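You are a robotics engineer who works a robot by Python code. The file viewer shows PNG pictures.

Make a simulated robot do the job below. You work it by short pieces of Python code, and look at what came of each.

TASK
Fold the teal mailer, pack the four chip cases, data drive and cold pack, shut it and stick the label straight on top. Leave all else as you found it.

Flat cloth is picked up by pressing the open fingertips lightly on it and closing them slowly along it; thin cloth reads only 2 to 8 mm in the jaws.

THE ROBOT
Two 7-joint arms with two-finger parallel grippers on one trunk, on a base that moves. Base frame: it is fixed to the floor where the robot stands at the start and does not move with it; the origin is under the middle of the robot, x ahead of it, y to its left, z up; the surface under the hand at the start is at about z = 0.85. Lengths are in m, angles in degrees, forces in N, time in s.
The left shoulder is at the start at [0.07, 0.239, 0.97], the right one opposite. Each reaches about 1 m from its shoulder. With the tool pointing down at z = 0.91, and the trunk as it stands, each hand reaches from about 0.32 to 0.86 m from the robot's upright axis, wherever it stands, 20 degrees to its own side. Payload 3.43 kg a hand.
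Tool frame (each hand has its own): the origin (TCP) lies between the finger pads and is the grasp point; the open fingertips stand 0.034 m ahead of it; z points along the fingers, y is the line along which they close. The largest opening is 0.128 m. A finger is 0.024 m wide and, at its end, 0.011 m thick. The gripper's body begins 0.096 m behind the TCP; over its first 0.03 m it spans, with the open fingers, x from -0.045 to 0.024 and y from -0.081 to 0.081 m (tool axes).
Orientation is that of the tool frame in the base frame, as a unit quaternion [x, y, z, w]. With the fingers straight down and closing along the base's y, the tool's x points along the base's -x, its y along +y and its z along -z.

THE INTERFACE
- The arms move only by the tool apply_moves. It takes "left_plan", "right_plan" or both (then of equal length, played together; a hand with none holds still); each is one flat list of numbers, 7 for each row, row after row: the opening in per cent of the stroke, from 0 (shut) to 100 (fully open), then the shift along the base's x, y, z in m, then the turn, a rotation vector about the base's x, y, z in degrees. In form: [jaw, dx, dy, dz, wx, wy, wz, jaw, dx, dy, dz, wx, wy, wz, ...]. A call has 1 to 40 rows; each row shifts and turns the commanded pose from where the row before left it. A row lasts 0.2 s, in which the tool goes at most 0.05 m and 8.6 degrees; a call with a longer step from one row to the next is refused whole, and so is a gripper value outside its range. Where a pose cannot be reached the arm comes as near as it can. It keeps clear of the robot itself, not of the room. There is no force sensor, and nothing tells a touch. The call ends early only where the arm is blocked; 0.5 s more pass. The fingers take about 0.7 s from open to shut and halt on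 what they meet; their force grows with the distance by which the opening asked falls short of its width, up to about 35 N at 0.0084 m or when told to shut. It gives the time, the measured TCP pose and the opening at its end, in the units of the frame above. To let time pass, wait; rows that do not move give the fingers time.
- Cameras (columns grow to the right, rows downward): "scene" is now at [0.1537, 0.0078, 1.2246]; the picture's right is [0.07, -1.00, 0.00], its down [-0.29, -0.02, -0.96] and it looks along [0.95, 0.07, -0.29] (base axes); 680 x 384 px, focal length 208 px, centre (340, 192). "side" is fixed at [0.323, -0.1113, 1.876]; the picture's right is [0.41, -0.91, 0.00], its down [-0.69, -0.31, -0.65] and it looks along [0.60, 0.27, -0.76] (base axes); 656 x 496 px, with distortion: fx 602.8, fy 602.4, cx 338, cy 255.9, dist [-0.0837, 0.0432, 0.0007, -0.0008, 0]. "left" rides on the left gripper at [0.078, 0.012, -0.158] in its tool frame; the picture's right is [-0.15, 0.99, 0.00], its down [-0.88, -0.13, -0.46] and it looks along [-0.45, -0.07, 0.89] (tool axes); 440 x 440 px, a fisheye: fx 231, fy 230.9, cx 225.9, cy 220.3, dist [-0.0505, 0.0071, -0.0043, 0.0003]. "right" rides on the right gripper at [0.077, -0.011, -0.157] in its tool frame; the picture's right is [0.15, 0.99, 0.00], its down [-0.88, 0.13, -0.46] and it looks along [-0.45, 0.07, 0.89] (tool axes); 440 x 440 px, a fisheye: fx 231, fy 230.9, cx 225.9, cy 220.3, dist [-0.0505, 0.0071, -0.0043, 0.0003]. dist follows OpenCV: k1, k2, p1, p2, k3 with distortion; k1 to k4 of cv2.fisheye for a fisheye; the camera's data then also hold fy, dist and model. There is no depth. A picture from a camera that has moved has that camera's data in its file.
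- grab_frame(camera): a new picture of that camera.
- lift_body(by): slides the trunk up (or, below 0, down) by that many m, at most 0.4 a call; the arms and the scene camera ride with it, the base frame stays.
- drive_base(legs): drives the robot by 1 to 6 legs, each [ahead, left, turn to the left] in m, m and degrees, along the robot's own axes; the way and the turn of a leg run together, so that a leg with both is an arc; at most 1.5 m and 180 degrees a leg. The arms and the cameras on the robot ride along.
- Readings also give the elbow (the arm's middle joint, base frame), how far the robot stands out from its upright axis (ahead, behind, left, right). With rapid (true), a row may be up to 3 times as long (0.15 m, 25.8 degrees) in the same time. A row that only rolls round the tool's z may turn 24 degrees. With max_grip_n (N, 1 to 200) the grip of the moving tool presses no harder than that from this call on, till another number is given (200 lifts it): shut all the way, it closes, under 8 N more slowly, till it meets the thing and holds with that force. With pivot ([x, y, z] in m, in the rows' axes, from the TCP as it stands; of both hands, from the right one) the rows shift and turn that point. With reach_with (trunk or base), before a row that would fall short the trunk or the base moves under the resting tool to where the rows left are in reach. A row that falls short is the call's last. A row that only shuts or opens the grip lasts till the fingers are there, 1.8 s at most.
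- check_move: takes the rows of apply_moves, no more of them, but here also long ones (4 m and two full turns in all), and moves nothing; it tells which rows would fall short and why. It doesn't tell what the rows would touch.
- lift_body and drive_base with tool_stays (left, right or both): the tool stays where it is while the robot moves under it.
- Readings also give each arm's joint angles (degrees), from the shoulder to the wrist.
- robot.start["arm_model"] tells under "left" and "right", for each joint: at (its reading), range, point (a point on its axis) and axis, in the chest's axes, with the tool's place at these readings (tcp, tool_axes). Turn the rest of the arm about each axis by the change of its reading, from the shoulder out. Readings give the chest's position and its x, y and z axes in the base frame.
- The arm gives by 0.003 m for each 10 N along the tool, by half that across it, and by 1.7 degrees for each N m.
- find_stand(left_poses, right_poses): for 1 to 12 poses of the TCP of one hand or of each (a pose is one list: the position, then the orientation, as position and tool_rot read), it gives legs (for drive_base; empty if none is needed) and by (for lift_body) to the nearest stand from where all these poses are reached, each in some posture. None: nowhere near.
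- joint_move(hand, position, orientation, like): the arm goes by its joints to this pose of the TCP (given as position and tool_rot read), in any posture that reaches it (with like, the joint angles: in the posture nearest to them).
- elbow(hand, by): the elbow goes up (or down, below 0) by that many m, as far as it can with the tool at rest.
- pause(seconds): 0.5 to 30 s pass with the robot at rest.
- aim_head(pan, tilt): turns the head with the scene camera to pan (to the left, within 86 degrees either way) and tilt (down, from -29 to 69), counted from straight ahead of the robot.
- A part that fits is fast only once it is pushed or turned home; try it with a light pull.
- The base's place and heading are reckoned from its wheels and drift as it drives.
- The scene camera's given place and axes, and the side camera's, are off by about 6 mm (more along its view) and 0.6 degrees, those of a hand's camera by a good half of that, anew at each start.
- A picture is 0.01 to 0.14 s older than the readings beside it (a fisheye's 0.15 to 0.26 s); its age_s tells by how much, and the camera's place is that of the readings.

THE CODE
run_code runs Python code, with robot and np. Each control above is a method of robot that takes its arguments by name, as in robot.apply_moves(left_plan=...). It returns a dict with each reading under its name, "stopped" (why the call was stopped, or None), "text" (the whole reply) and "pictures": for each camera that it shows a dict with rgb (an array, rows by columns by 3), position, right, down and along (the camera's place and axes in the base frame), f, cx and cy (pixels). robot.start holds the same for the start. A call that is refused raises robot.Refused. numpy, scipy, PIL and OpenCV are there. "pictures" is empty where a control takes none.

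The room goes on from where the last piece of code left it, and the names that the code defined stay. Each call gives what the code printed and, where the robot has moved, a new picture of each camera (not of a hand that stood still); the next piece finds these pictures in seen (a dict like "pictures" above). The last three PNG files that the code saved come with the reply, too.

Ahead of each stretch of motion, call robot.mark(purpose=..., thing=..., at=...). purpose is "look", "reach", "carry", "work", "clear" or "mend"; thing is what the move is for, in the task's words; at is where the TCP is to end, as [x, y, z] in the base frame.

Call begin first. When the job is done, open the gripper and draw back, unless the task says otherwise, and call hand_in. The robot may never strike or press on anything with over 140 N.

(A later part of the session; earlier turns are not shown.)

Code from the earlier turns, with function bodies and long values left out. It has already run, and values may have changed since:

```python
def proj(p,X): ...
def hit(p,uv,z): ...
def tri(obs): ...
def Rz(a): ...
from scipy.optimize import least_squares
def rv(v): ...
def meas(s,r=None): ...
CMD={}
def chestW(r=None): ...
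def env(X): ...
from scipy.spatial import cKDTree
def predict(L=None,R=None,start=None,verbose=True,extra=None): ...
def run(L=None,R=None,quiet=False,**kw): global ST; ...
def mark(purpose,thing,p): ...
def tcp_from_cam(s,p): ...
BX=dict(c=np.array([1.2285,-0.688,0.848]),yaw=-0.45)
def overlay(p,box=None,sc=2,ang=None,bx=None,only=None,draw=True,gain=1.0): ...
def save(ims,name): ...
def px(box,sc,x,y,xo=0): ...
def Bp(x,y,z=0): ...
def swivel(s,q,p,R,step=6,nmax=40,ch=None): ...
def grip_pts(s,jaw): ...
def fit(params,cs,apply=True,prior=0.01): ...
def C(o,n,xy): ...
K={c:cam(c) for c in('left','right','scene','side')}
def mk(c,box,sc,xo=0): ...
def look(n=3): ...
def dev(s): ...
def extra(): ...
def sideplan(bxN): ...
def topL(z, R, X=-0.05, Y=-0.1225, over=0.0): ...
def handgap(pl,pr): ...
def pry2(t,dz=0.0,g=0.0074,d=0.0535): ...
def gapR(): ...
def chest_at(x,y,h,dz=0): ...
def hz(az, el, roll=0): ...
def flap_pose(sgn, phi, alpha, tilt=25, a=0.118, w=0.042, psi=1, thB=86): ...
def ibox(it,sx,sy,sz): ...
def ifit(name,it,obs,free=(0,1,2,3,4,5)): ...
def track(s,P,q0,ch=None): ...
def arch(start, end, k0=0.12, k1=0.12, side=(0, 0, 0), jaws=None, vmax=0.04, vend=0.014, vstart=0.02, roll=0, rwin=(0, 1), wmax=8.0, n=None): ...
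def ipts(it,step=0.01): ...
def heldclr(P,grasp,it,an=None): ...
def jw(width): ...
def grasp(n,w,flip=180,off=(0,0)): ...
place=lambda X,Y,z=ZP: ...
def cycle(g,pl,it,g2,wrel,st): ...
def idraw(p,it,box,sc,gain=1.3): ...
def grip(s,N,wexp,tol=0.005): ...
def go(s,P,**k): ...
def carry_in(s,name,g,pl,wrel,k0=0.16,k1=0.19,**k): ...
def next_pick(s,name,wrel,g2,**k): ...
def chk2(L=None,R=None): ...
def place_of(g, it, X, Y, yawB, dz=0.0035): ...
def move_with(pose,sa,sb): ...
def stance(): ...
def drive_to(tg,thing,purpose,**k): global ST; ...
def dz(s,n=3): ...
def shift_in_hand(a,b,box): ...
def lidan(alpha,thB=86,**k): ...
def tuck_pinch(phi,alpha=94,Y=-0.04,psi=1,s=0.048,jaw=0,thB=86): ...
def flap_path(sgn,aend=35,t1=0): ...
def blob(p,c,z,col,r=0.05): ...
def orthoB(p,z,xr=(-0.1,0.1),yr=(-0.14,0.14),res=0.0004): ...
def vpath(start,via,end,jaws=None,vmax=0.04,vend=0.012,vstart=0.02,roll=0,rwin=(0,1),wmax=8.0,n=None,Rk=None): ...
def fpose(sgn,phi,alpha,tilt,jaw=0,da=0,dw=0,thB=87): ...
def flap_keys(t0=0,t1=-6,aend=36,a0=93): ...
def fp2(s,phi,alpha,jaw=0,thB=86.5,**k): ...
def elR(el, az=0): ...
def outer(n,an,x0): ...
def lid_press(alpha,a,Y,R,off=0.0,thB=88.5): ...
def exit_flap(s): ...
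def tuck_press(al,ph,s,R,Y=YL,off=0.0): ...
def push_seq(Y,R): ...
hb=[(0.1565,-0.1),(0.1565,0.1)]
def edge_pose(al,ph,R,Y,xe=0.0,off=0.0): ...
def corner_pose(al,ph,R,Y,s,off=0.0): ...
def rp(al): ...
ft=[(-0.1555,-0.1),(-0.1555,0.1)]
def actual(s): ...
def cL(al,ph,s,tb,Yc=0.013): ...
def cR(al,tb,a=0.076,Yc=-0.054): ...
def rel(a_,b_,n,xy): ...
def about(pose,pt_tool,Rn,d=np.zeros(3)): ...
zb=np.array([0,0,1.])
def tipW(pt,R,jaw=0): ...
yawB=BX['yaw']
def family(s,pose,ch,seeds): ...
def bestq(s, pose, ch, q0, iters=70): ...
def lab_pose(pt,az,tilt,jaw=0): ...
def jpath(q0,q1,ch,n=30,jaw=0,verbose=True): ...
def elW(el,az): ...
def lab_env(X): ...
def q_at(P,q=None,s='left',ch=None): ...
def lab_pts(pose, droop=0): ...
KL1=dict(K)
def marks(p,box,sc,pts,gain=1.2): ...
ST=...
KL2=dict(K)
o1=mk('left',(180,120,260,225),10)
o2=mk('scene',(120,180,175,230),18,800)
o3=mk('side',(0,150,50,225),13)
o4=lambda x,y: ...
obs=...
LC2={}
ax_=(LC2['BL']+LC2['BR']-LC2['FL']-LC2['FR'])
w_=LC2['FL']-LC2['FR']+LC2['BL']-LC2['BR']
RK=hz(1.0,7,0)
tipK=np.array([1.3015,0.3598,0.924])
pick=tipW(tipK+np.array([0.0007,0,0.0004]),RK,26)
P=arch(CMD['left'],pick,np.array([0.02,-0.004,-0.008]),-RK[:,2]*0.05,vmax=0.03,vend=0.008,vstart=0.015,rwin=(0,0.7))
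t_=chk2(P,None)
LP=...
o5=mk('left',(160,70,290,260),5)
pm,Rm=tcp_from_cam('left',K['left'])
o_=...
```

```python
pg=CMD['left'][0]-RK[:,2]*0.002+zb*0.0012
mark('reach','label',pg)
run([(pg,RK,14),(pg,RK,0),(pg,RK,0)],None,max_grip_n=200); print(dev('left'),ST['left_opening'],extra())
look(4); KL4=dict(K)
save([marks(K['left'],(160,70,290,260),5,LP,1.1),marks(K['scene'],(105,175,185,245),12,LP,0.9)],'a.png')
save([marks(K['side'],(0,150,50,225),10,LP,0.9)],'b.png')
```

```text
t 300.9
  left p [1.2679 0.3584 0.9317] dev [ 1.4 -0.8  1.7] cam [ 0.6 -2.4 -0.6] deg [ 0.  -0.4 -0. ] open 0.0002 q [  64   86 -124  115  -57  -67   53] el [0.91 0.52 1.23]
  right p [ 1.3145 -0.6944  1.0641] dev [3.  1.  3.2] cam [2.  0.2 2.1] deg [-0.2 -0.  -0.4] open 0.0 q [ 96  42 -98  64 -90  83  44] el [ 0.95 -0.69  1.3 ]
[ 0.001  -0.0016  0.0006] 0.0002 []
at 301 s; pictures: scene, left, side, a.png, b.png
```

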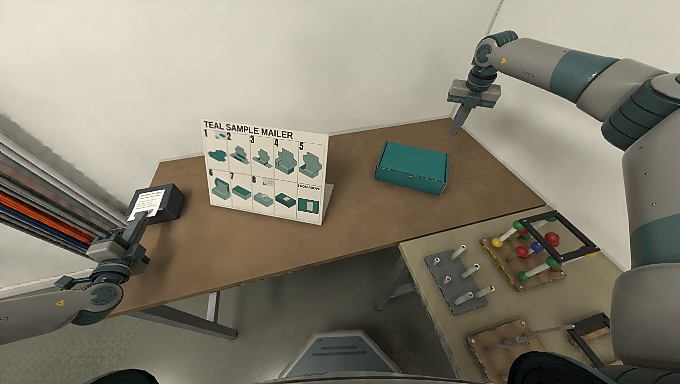

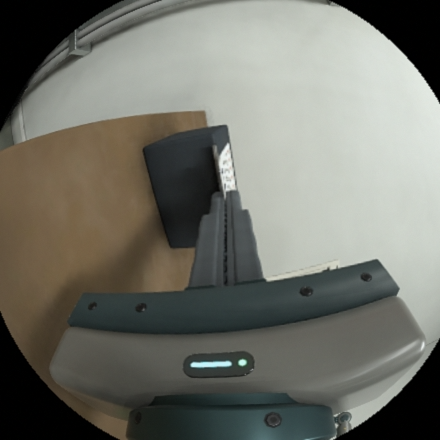

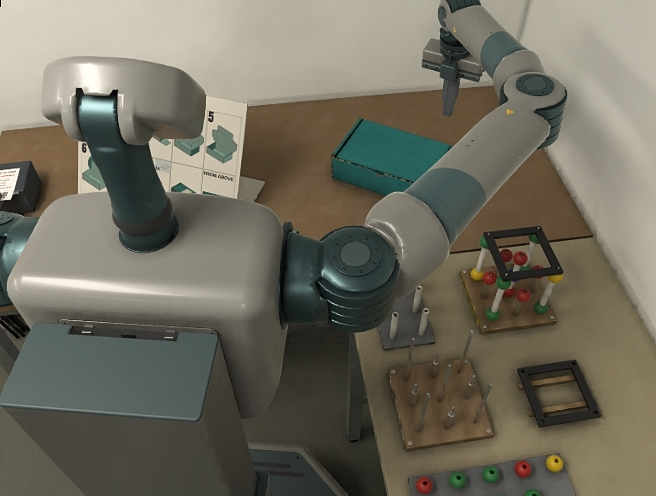

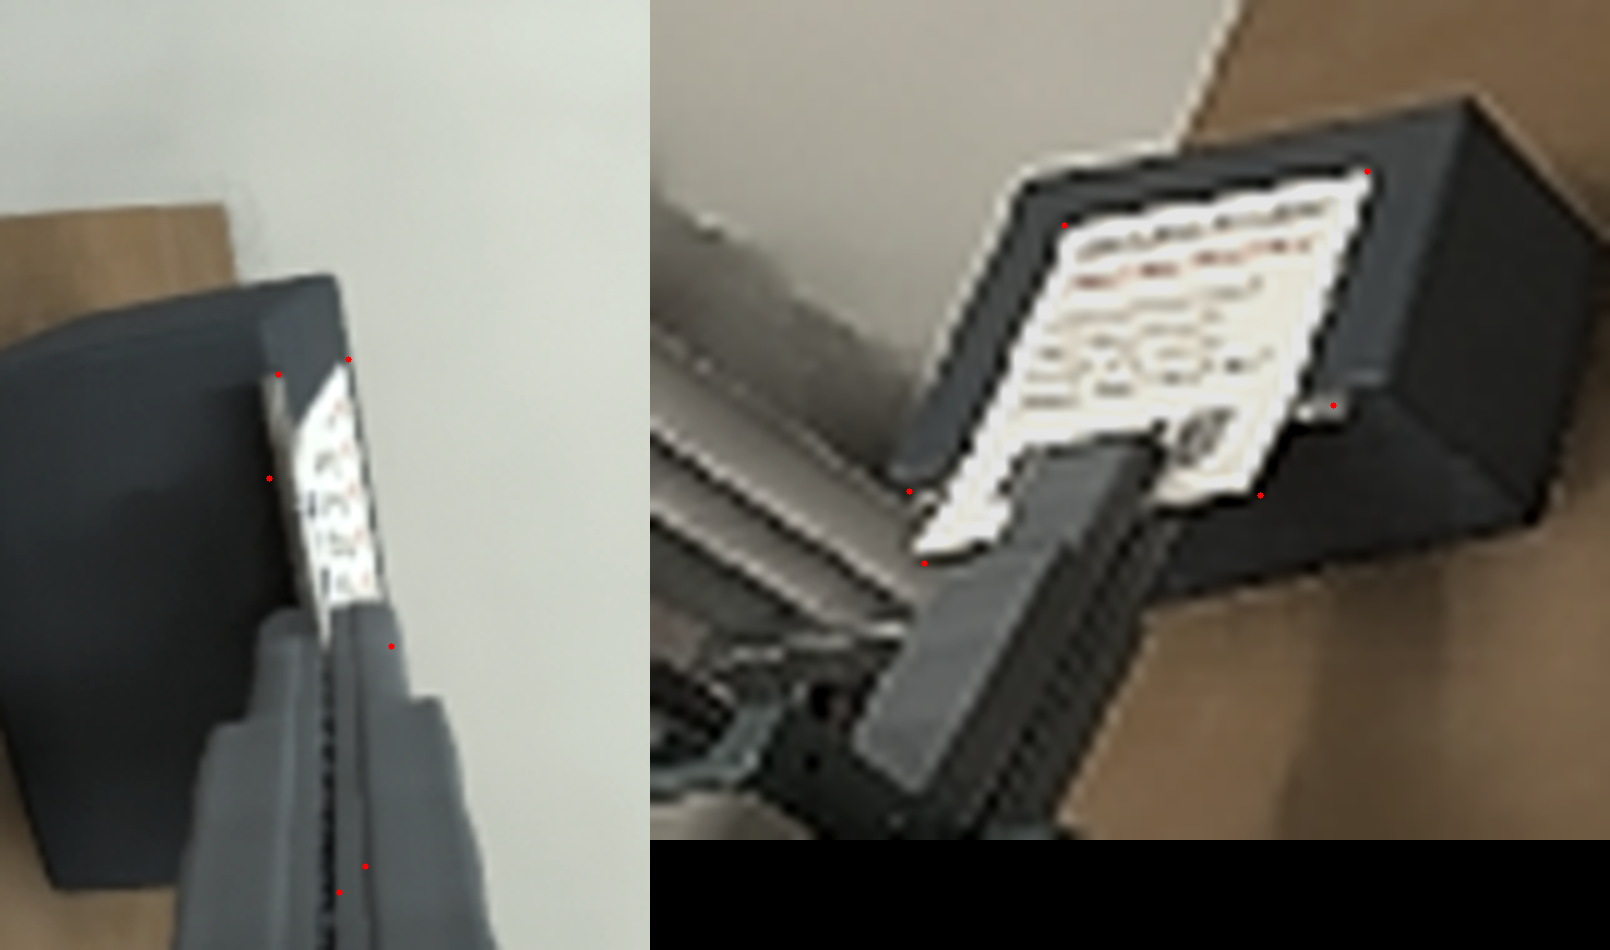

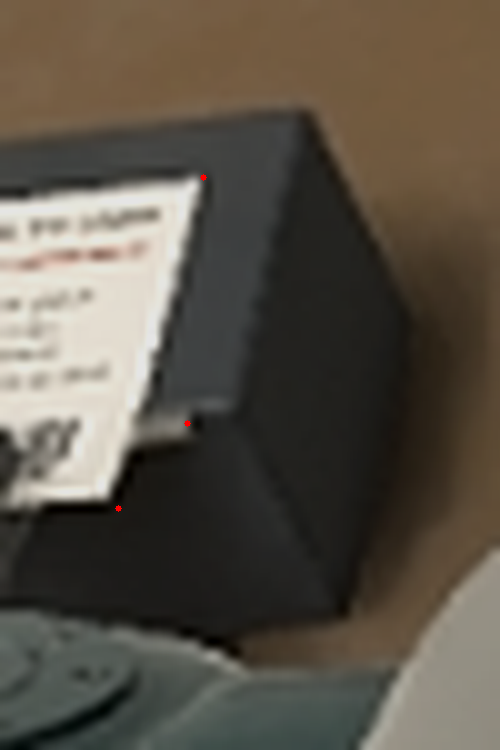

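```python
p0=CMD['left'][0].copy(); uh=np.array([1.,0,0])
P=[(p0+zb*a+uh*b,RK,0) for a,b in [(0.004,0),(0.009,0.0005),(0.015,0.001),(0.022,0.002),(0.03,0.003)]]
mark('carry','label',P[-1][0])
go('left',P); print(dev('left'),ST['left_opening'],extra())
look(4); KL5=dict(K)
save([marks(K['left'],(130,70,290,260),5,LP,1.1),marks(K['scene'],(100,170,185,245),12,LP,0.9)],'a.png')
save([marks(K['side'],(0,140,50,225),10,LP,0.9)],'b.png')
```

```text
t 302.6
  left p [1.2691 0.3593 0.9602] dev [-0.4  0.1  0.2] cam [-0.9 -0.2 -1.2] deg [-0.   0.3 -0. ] open 0.0002 q [  66   90 -121  119  -55  -62   49] el [0.88 0.52 1.25]
  right p [ 1.3147 -0.6942  1.0641] dev [3.3 1.2 3.2] cam [2.3 0.5 2. ] deg [-0.2 -0.  -0.4] open 0.0 q [ 96  42 -98  64 -90  83  44] el [ 0.95 -0.69  1.3 ]
[-0.0006 -0.     -0.0005] 0.0002 []
at 303 s; pictures: scene, left, side, a.png, b.png
```

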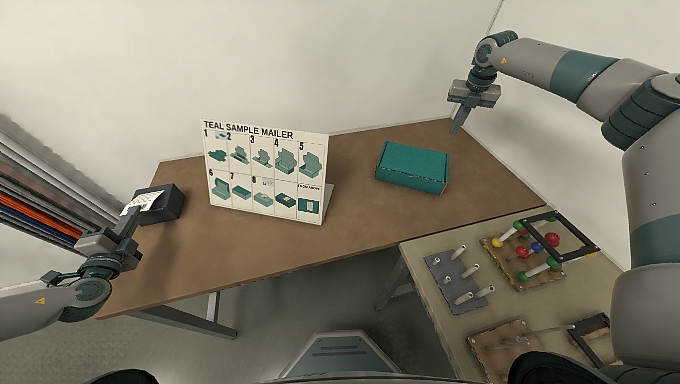

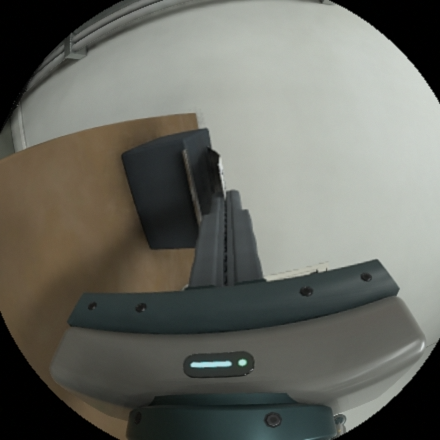

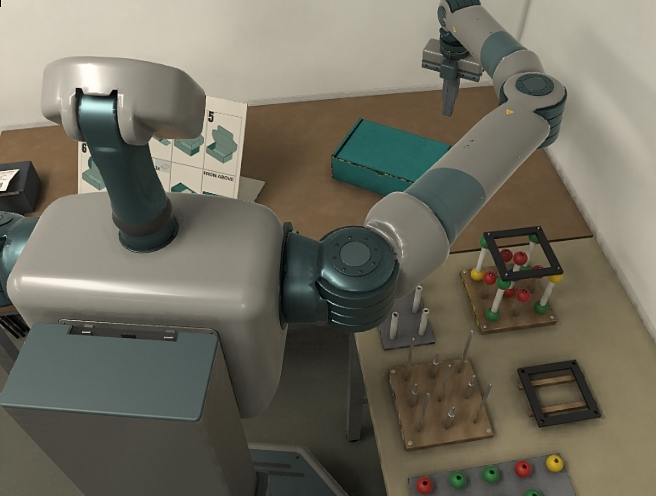

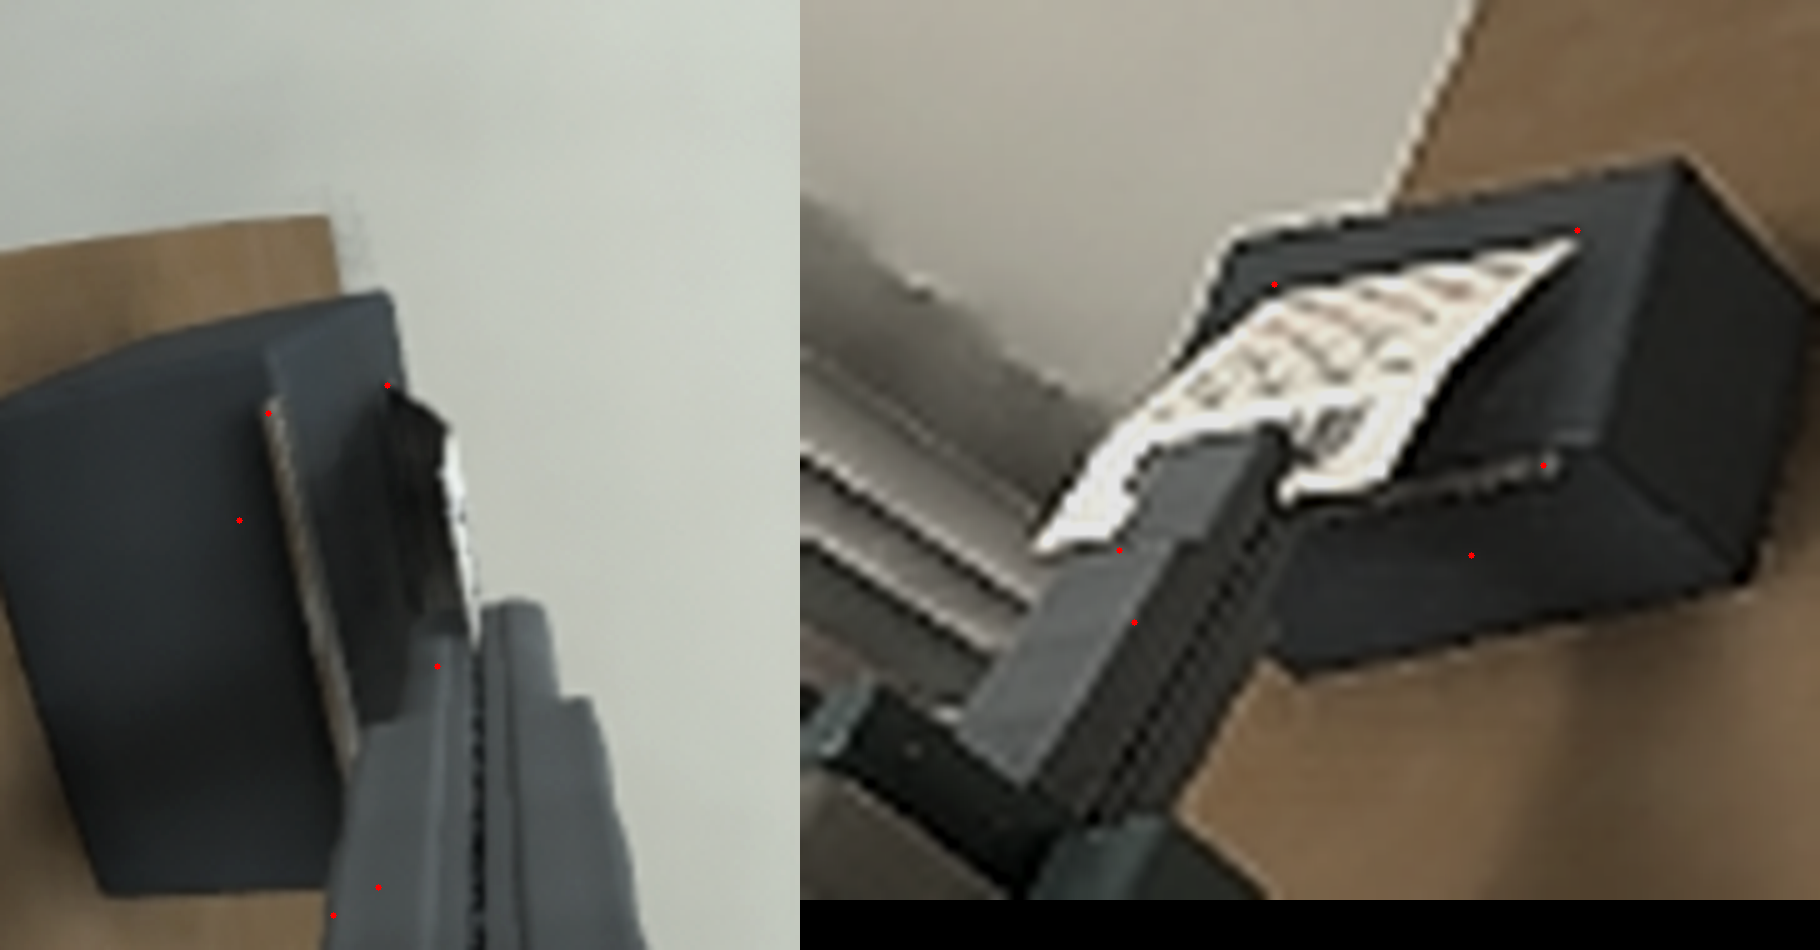

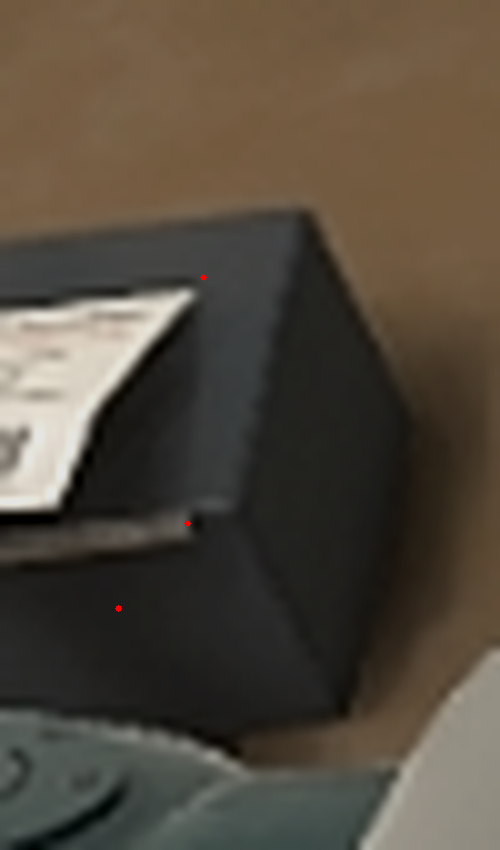

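```python
p0=CMD['left'][0].copy(); vh=np.array([0,1.,0])
P=[(p0+zb*a+uh*b+vh*c,RK,0) for a,b,c in [(0.009,0.001,0),(0.021,0.002,0),(0.036,0.004,-0.001),(0.055,0.006,-0.003),(0.078,0.01,-0.008)]]
mark('carry','label',P[-1][0])
go('left',P); print(dev('left'),ST['left_opening'],extra())
look(4); KL6=dict(K)
save([overlay(K['left'],(110,90,290,270),5,draw=False,gain=1.2),overlay(K['scene'],(75,160,190,235),10,draw=False,gain=0.9)],'a.png')
save([overlay(K['side'],(0,110,50,225),8,draw=False,gain=0.9)],'b.png')
```

```text
t 304.0
  left p [1.2775 0.3494 1.0378] dev [-2.  -1.8 -0.2] cam [-1.6 -0.9 -1.6] deg [ 0.1  0.3 -0. ] open 0.0002 q [  70   98 -112  127  -44  -54   38] el [0.84 0.53 1.27]
  right p [ 1.3145 -0.6945  1.0641] dev [3.  0.9 3.2] cam [2.  0.2 2.1] deg [-0.2 -0.  -0.4] open 0.0 q [ 96  42 -98  64 -90  83  44] el [ 0.94 -0.69  1.31]
[-0.0018 -0.0013 -0.0009] 0.0002 []
at 304 s; pictures: scene, left, side, b.png
```

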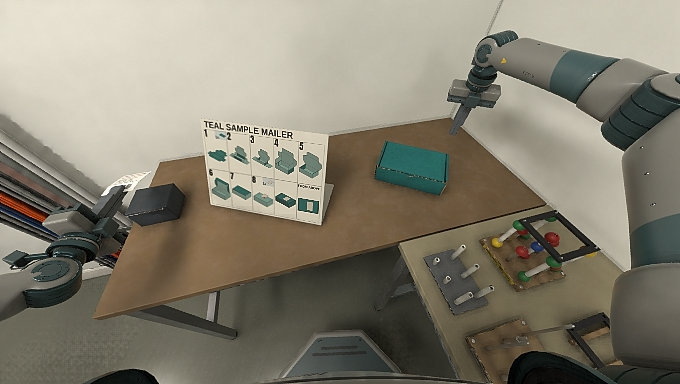

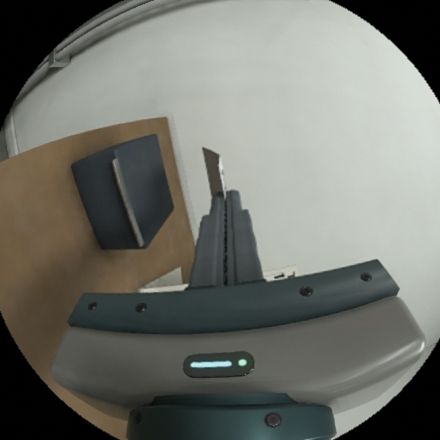

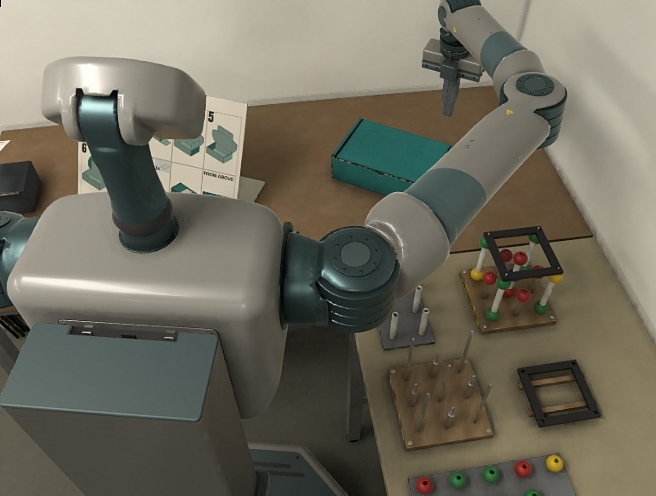

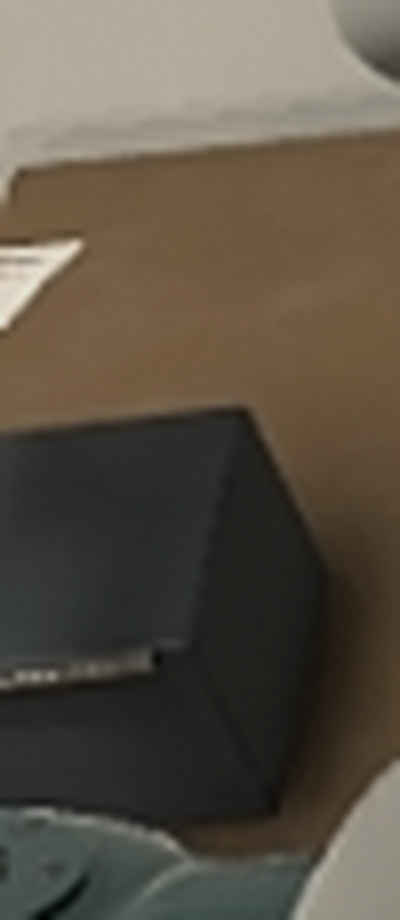

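```python
save([overlay(K['left'],(185,135,255,215),12,draw=False,gain=1.3),overlay(K['scene'],(90,160,160,215),15,draw=False,gain=0.9)],'d.png')
```

```text
at 304 s; pictures: d.png
```

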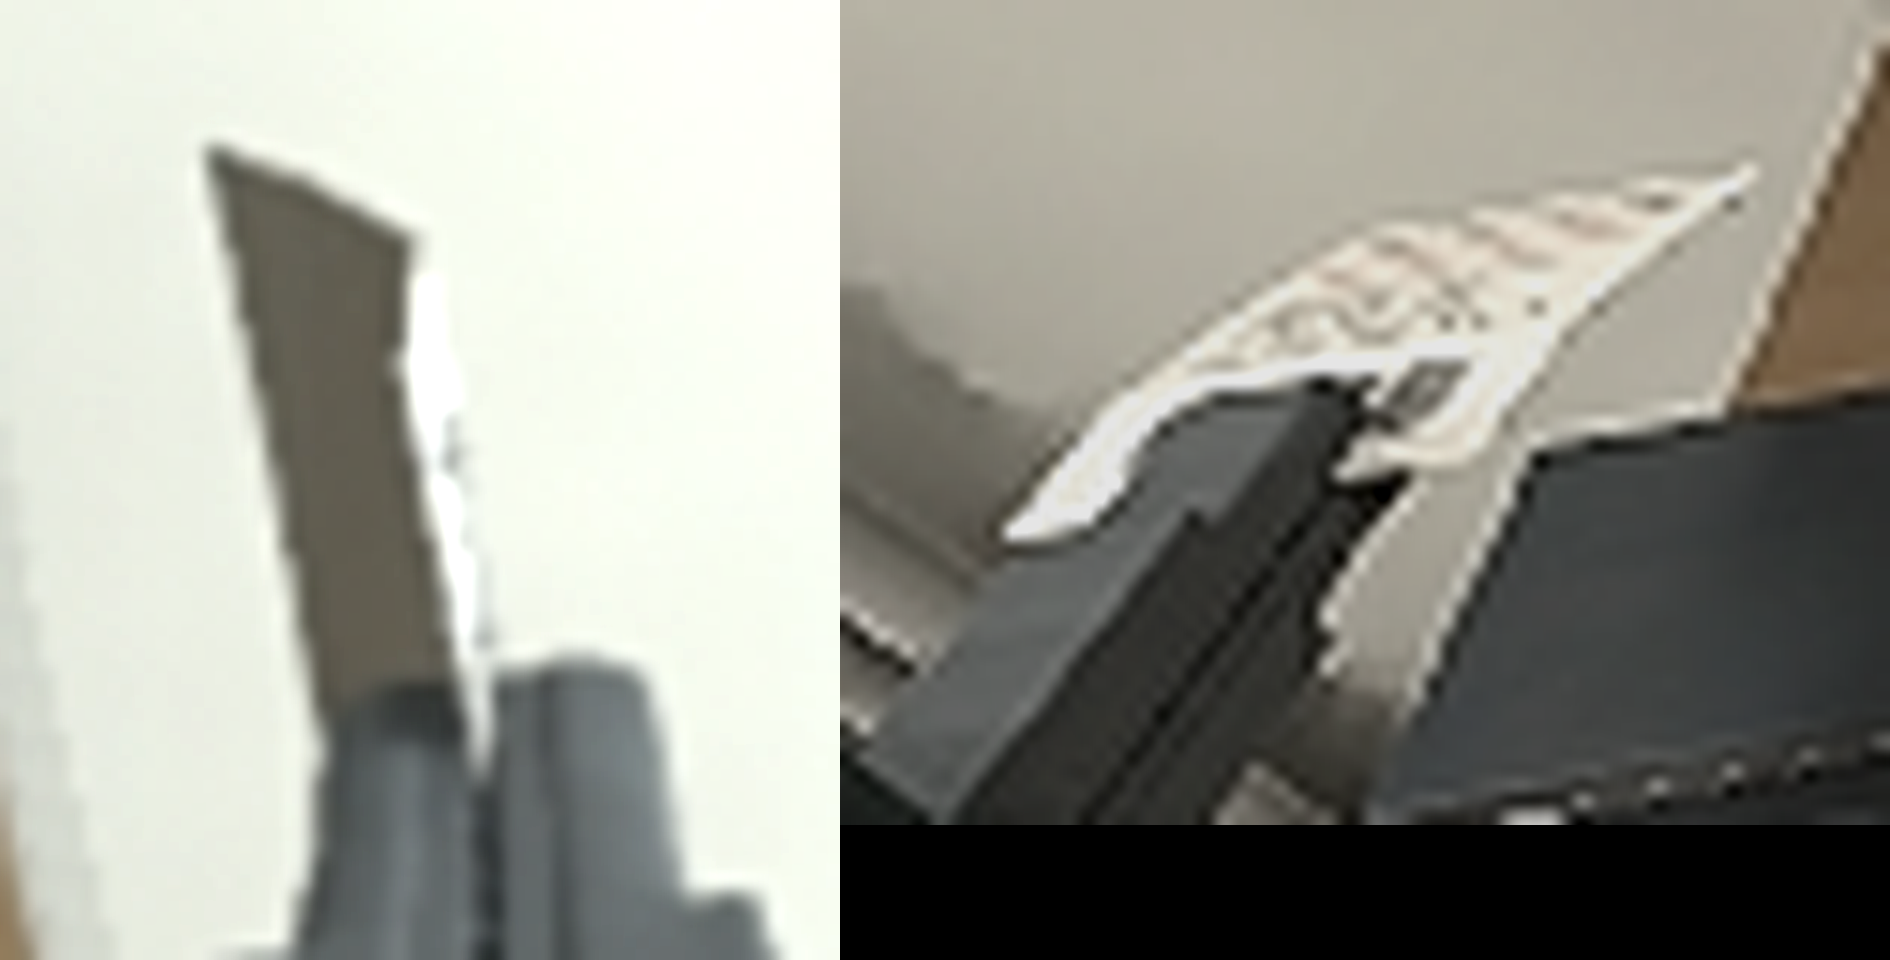

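```python
LW,LLn=0.0762,0.1143
def lab_model(x):
    # x: z0,x0,psi,a1,a2 ; returns dict of points in the tool frame (tool +y is up)
    z0,x0,psi,a1,a2=x; Q=rv([0,psi,0]); pts=[np.zeros(3)]; a=0
    for da in (0,a1,a2):
        a+=da; pts.append(pts[-1]+LLn/3*np.array([0,-np.sin(np.radians(a)),np.cos(np.radians(a))]))
    o={}
    for i,p_ in enumerate(pts):
        for s_,sg in (('L',1),('R',-1)): o[s_+str(i)]=Q@(p_+[sg*LW/2,0,0])+[x0,0,z0]
    return o
def lab_fit(ob,pose,x0=(0.015,0,0,20,5)):
    def f(x):
        m=lab_model(x); return np.r_[np.concatenate([proj(p_,pose[0]+pose[1]@m[k])-uv for k,(p_,uv) in ob]),(x[4]-5)*0.05]
    s=least_squares(f,x0,x_scale=[.001,.001,1,1,1],loss='soft_l1'); print(s.x.round(4),s.fun.round(1)); return s.x
o1=mk('left',(185,135,255,215),12); o2=mk('scene',(90,160,160,215),15,840); o3=mk('side',(0,110,50,225),8)
ob=[('L3',o1(205,145)),('L1',o1(420,232)),('L0',o1(405,372)),('L0',o2(1003,537)),('R0',o2(1478,462)),('R3',o2(1760,168)),('L3',o2(1385,222)),('R1',o2(1555,335)),('R3',o3(84,240))]
poseL=tcp_from_cam('left',K['left']); XL=lab_fit(ob,poseL); print({k:v.round(4) for k,v in lab_model(XL).items()})
print(tri([o1(205,145),o2(1385,222)]),tri([o2(1760,168),o3(84,240)]))
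```

```text
[ 0.0136  0.0002  0.51   14.1493  2.7969] [ 2.6 -0.5 -0.6  1.2 -0.8 -0.7 -0.5 -0.   0.3 -0.8  1.   0.9 -1.4  1.8
  0.9 -0.9  0.7  1.3 -0.1]
{'L0': array([0.0383, 0.    , 0.0133]), 'R0': array([-0.0379,  0.    ,  0.014 ]), 'L1': array([0.0386, 0.    , 0.0514]), 'R1': array([-0.0376,  0.    ,  0.0521]), 'L2': array([ 0.039 , -0.0093,  0.0883]), 'R2': array([-0.0372, -0.0093,  0.089 ]), 'L3': array([ 0.0393, -0.0204,  0.1248]), 'R3': array([-0.0369, -0.0204,  0.1254])}
(array([1.4115, 0.3929, 0.9957]), [0.0023, 0.0023]) (array([1.4017, 0.316 , 1.0042]), [0.0, 0.0])
at 304 s; pictures: none, as the robot has not moved
```

```python
save([overlay(K['scene'],(360,130,460,205),9,draw=False,gain=1.3),overlay(K['right'],(60,130,260,270),5,draw=False,gain=1.3)],'e.png')
def lab_world(pose,x=None):
    m=lab_model(XL if x is None else x); return {k:pose[0]+pose[1]@v for k,v in m.items()}
RPL=hz(yawB-0.5,9,0); abv=tipW(Bp(-0.030,-0.018,0.076+0.062),RPL,0)
via=[np.array([1.335,0.30,1.115]),np.array([1.365,0.17,1.185]),np.array([1.37,-0.02,1.205]),np.array([1.35,-0.22,1.19]),np.array([1.315,-0.42,1.115]),Bp(-0.033,0.02,0.185)]
P=vpath(CMD['left'],via,abv,vmax=0.04,vstart=0.02,vend=0.012,rwin=(0.15,0.85))
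print(len(P)); 
hR=meas('right'); gR=np.vstack([v@hR[1].T+hR[0] for v in grip_pts('right',0).values()]); tR=cKDTree(gR)
cl=[]
for ps in P:
    Lw=lab_world(ps); X=np.array([Lw['L%d'%i]*a+Lw['R%d'%i]*(1-a) for i in range(4) for a in (0,.5,1)])
    cl.append((env(X)['sign'].min(),tR.query(X)[0].min(),X[:,2].min()))
cl=np.array(cl); print('label: sign',cl[:,0].min().round(3),'right hand',cl[:,1].min().round(3),'zmin',cl[:,2].min().round(3))
em,mm,cm,Q=track('left',P,ST['left_joint angles']); print(round(em,4),round(mm),round(cm,3)); print(np.round(Q[::3]).astype(int))
predict(P,None); print(chk2(P,None))
```

```text
28
label: sign 0.044 right hand 0.072 zmin 0.954
0.0 3 0.089
[[  71   97 -109  129  -39  -53   33]
 [  77   92  -97  137  -14  -60   12]
 [  82   78  -92  141   -2  -73    3]
 [  85   62  -91  140    2  -83    0]
 [  86   47  -90  136    4  -87    0]
 [  85   33  -91  130    3  -87    0]
 [  82   20  -93  121    0  -85    0]
 [  78    8  -96  107   -5  -79    2]
 [  73   -5  -98   87   -9  -71    5]
 [  67  -13 -102   74  -15  -68    9]]
rows 28 close: {'l:sign': (0.051, 17)}
  left q [  67.  -13. -102.   74.  -15.  -68.    9.] elbow [ 1.117 -0.095  1.108] ikerr 0.0
every row is in reach
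at 304 s; pictures: scene, side, e.png
```

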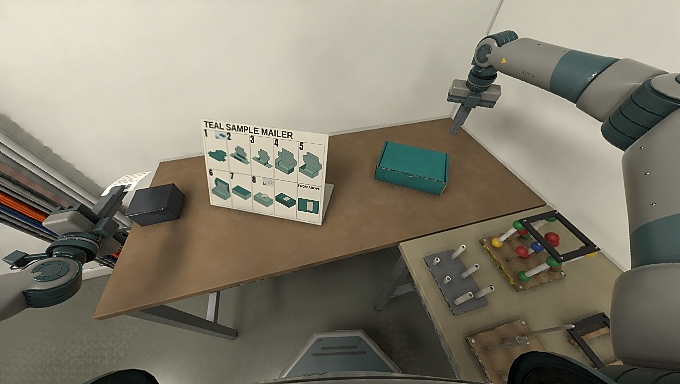

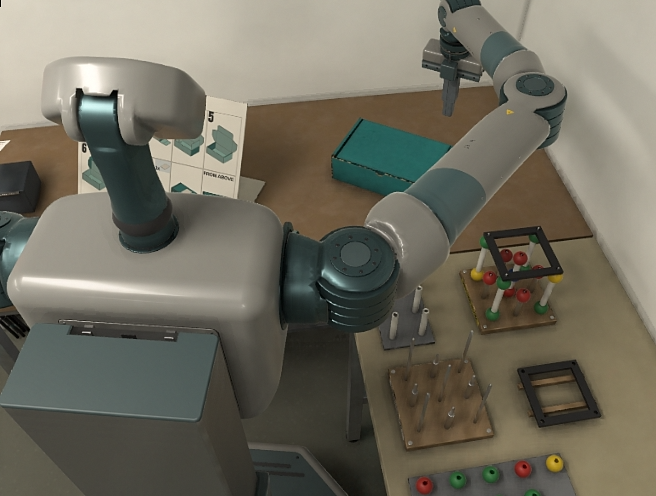

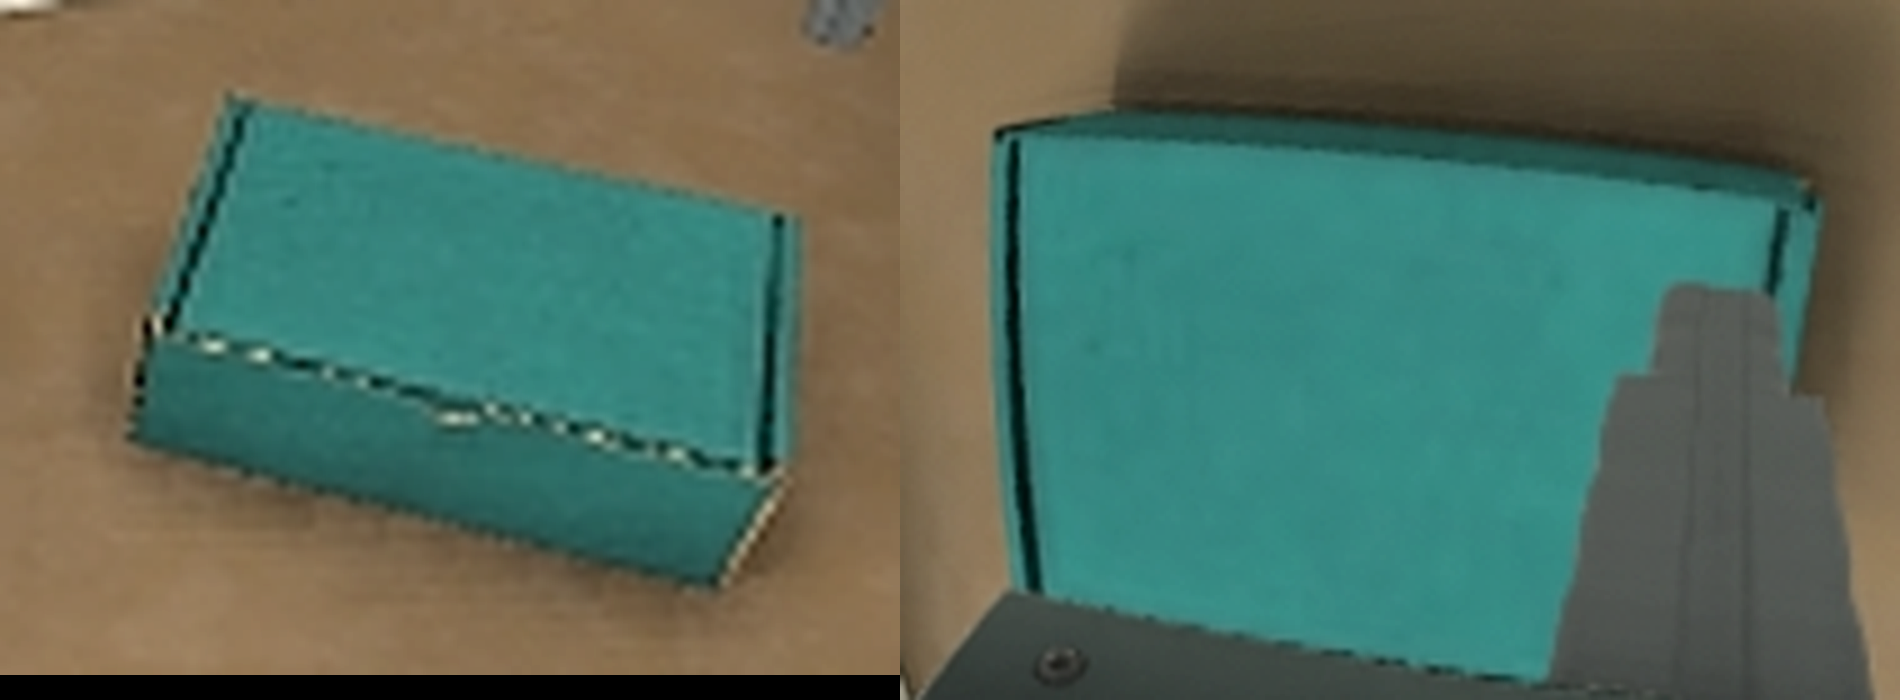

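```python
oC=mk('scene',(360,130,460,205),9); oR=mk('right',(60,130,260,270),5,900)
lL=[(0.17,0.119),(0.3,0.119)]; lR=[(0.17,-0.119),(0.3,-0.119)]
cs=[C(oC(243,100),'lid',(0.1565,0.119)),C(oC(779,213),'lid',(0.1565,-0.119)),C(oC(168,332),'lid',(0.3165,0.119)),C(oC(765,464),'lid',(0.3165,-0.119)),C(oC(130,440),'F',(-0.0805,0.126)),C(oC(717,588),'F',(-0.0805,-0.126)),
    C(oR(1014,138),'lid',(0.1565,0.119)),C(oR(1785,205),'lid',(0.1565,-0.119)),C(oR(1034,590),'lid',lL),C(oR(1776,285),'lid',lR),C(oR(1400,152),'lid',hb),C(oR(1115,108),'B',(0.0805,0.124)),C(oR(1450,122),'B',[(0.0805,-0.1),(0.0805,0.1)])]
a2,b2=fit(['x','y','z','yaw'],cs,apply=False)
BX['c']=np.r_[b2['c'][:2],0.8505]; BX['yaw']=b2['yaw']; yawB=BX['yaw']
RPL=hz(yawB-0.5,9,0); abv=tipW(Bp(-0.030,-0.018,0.076+0.062),RPL,0)
via=[np.array([1.338,0.305,1.125]),np.array([1.372,0.18,1.20]),np.array([1.38,-0.02,1.22]),np.array([1.355,-0.22,1.21]),np.array([1.318,-0.42,1.125]),Bp(-0.033,0.02,0.185)]
P=vpath(CMD['left'],via,abv,vmax=0.04,vstart=0.02,vend=0.012,rwin=(0.15,0.85))
cl=[]
for ps in P:
    Lw=lab_world(ps); X=np.array([Lw['L%d'%i]*a+Lw['R%d'%i]*(1-a) for i in range(4) for a in (0,.5,1)]); cl.append((env(X)['sign'].min(),tR.query(X)[0].min()))
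print(len(P),np.array(cl).min(0).round(3)); em,mm,cm,Q=track('left',P,ST['left_joint angles']); print(round(em,4),round(mm),round(cm,3))
chN=chestW()
for i in range(6,len(P),3):
    F_=swivel('left',Q[i],P[i][0],P[i][1],ch=chN); print(i,len(F_),'worst',min((round(o[3],3),o[2]) for o in F_),'elbow z',round(min(o[1][2] for o in F_),2),round(max(o[1][2] for o in F_),2))
predict(P,None)
```

```text
x 1322.3±0.7, y -578.8±0.7, z 848.7±1.3, yaw -34.8±0.3 
 res [ 1.1 -0.3  0.  -0.4  0.4 -0.8 -0.9  0.3  0.4 -0.5 -0.7 -0.4  0.2 -1.5
  0.3 -0.6  1.3 -0.6  0.5 -0.5  1.   2.8]
29 [0.056 0.069]
0.0 5 0.09
6 54 worst (np.float64(0.146), 'sign') elbow z 0.91 1.35
9 50 worst (np.float64(0.141), 'sign') elbow z 0.93 1.42
12 46 worst (np.float64(0.153), 'sign') elbow z 0.93 1.5
15 43 worst (np.float64(0.153), 'sign') elbow z 0.94 1.53
18 42 worst (np.float64(0.147), 'sign') elbow z 0.93 1.52
21 40 worst (np.float64(0.138), 'sign') elbow z 0.93 1.48
24 35 worst (np.float64(0.115), 'sign') elbow z 0.94 1.39
27 25 worst (np.float64(0.104), 'pegs') elbow z 0.95 1.25
rows 29 close: {}
  left q [  67.  -13. -101.   74.  -15.  -67.    8.] elbow [ 1.116 -0.096  1.106] ikerr 0.0
at 304 s; pictures: none, as the robot has not moved
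```

```python
t_=chk2(P,None); print(t_)
if 'every row' in t_:
    mark('carry','label',abv[0]); go('left',P); print(dev('left'),ST['left_opening'],extra())
    look(4); KL7=dict(K)
    save([overlay(K['right'],(60,130,260,270),5,draw=False,gain=1.1),overlay(K['left'],(130,90,290,250),4.4,draw=False,gain=1.2)],'f.png')
    save([overlay(K['scene'],(360,125,460,205),9,draw=False,gain=1.0),overlay(K['side'],(320,100,460,205),7,draw=False,gain=1.0)],'g.png')
```

```text
every row is in reach
t 311.0
  left p [ 1.2601 -0.5571  0.9943] dev [ 0.1 -0.1  0.5] cam [-0.4  3.2 -1.6] deg [ 0.1  0.2 -0.2] open 0.0002 q [  67  -12 -100   76  -16  -68    7] el [ 1.11 -0.09  1.1 ]
  right p [ 1.3137 -0.6958  1.0632] dev [ 2.2 -0.4  2.3] cam [ 1.8 -0.9  0.7] deg [-0.1 -0.1 -0.3] open 0.0 q [ 96  43 -98  64 -90  83  44] el [ 0.95 -0.69  1.31]
[-0.0002  0.0015 -0.0005] 0.0002 []
at 311 s; pictures: scene, left, side, f.png, g.png
```

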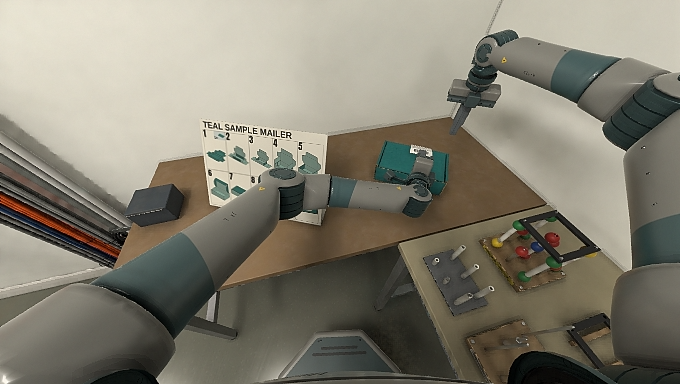

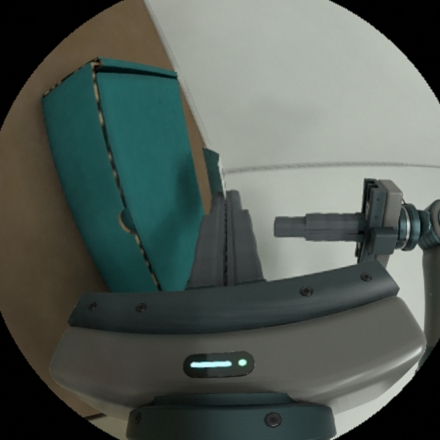

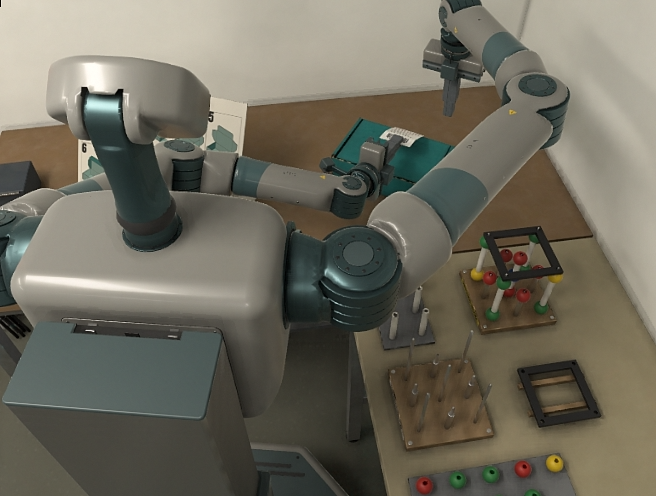

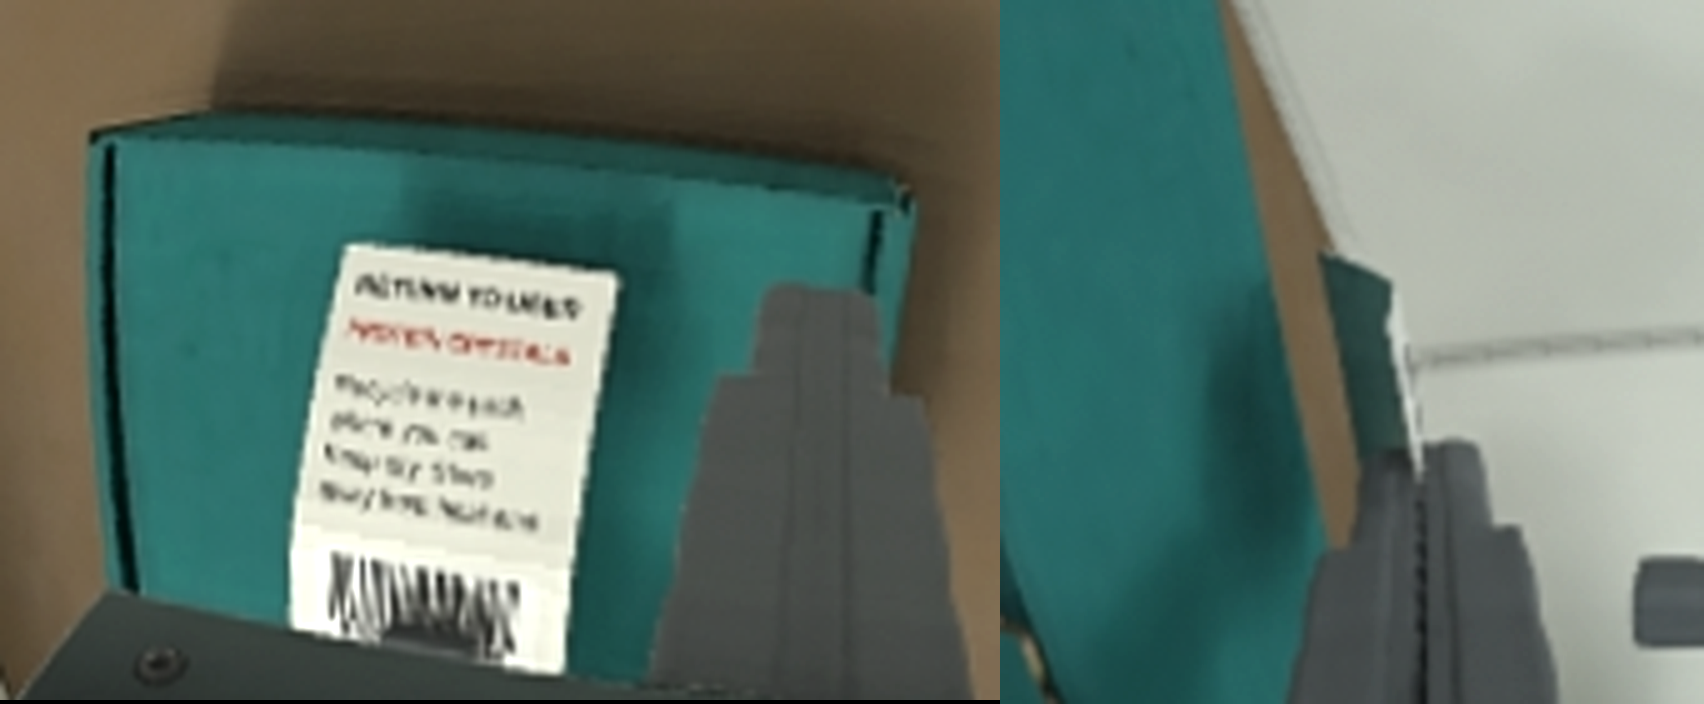

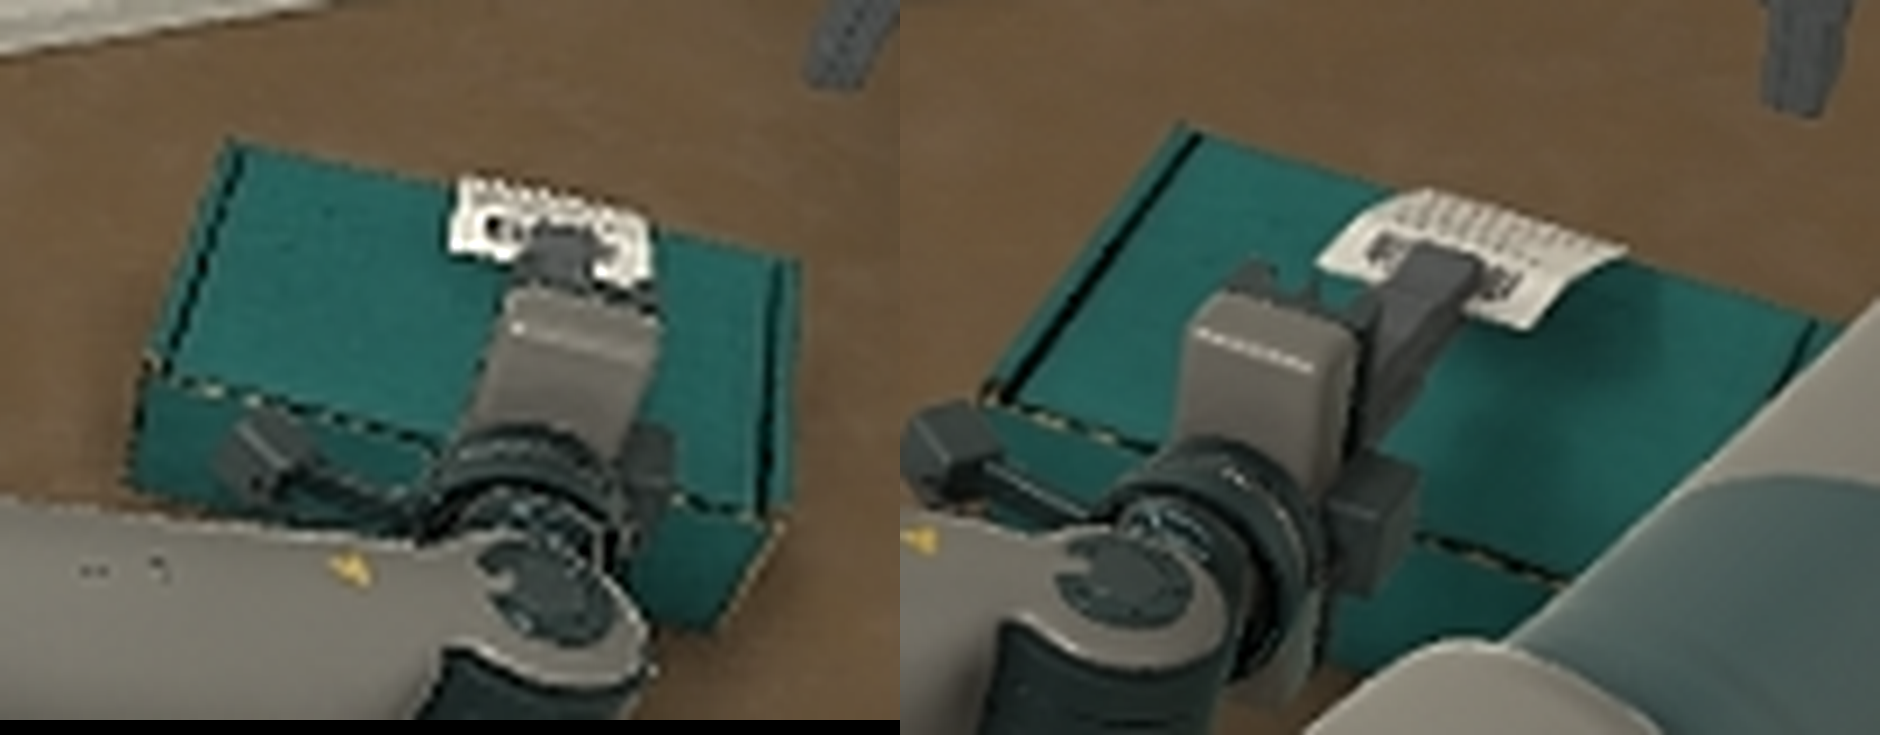

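```python
oR=mk('right',(60,130,260,270),5); oC=mk('scene',(360,125,460,205),9); oS=mk('side',(320,100,460,205),7,900); oL=mk('left',(130,90,290,250),4.4,1000)
def cam_box(cs_):
    a_,b_=fit(['x','y','yaw'],cs_,apply=False); return b_
BXz=BX['c'][2]; BX['c'][2]=0.8487
bR=cam_box([C(oR(111,142),'lid',(0.1565,0.119)),C(oR(879,208),'lid',(0.1565,-0.119)),C(oR(131,590),'lid',lL),C(oR(869,290),'lid',lR),C(oR(500,157),'lid',hb),C(oR(300,145),'lid',hb),C(oR(700,179),'lid',hb)])
bS=cam_box([C(oS(1198,132),'lid',(0.1565,0.119)),C(oS(1815,318),'lid',(0.1565,-0.119)),C(oS(1002,400),'lid',(0.3165,0.119)),C(oS(1540,574),'F',ft),C(oS(1780,385),'lid',lR)])
BX['c'][2]=BXz
inB=lambda X,b_:(Rz(-np.radians(b_['yaw']))@(X-b_['c']))
pts=dict(L3=[oR(345,241),oS(1428,188),oC(461,174),oL(1320,250)],R3=[oR(620,273),oS(1630,250),oC(648,216)],L1=[oR(291,522)],R1=[oR(577,566),oS(1562,287)],L0=[oS(1316,263),oC(447,251)],R0=[oS(1530,331),oC(650,290)])
mL=lab_world(actual('left'))
for k,v in pts.items():
    s_='%s model %s'%(k,inB(mL[k],bR).round(4))
    if len(v)>1: X,r=tri(v); s_+=' tri %s %s'%(inB(X,bR).round(4),r)
    for p_,uv in v:
        if p_ is K['right']: s_+=' | right %s'%inB(hit(p_,uv,mL[k][2])[0],bR).round(4)
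        if p_ is K['side']: s_+=' | side %s'%inB(hit(p_,uv,mL[k][2])[0],bS).round(4)
    print(s_)
```

```text
x 1321.7±0.7, y -577.6±0.7, yaw -34.6±0.4 
 res [-0.3 -1.   0.2 -0.4  1.1 -0.5  0.7  0.   0.5]
x 1321.7±1.5, y -575.4±1.2, yaw -34.6±0.6 
 res [ 0.1 -0.1 -0.2 -0.1  0.7 -0.1  0.6 -0.4]
L3 model [0.057  0.0208 0.1049] tri [0.0585 0.0223 0.0991] [0.0005, 0.0005, 0.0007, 0.0012] | right [0.0598 0.0195 0.1049] | side [0.0519 0.0183 0.1049]
R3 model [ 0.0567 -0.0554  0.1048] tri [ 0.057  -0.0558  0.0991] [0.0016, 0.0018, 0.0031] | right [ 0.0591 -0.0553  0.1048] | side [ 0.0514 -0.0576  0.1048]
L1 model [-0.0123  0.021   0.1365] | right [-0.0068  0.021   0.1365]
R1 model [-0.0126 -0.0552  0.1364] tri [-0.0102 -0.0528  0.1302] [0.0015, 0.0015] | right [-0.0067 -0.0553  0.1364] | side [-0.0162 -0.0552  0.1364]
L0 model [-0.0499  0.0212  0.1425] tri [-0.0476  0.0227  0.1392] [0.0013, 0.0013] | side [-0.0483  0.0202  0.1425]
R0 model [-0.0502 -0.055   0.1424] tri [-0.049  -0.0539  0.1411] [0.0, 0.0] | side [-0.0492 -0.0561  0.1424]
at 311 s; pictures: none, as the robot has not moved
```

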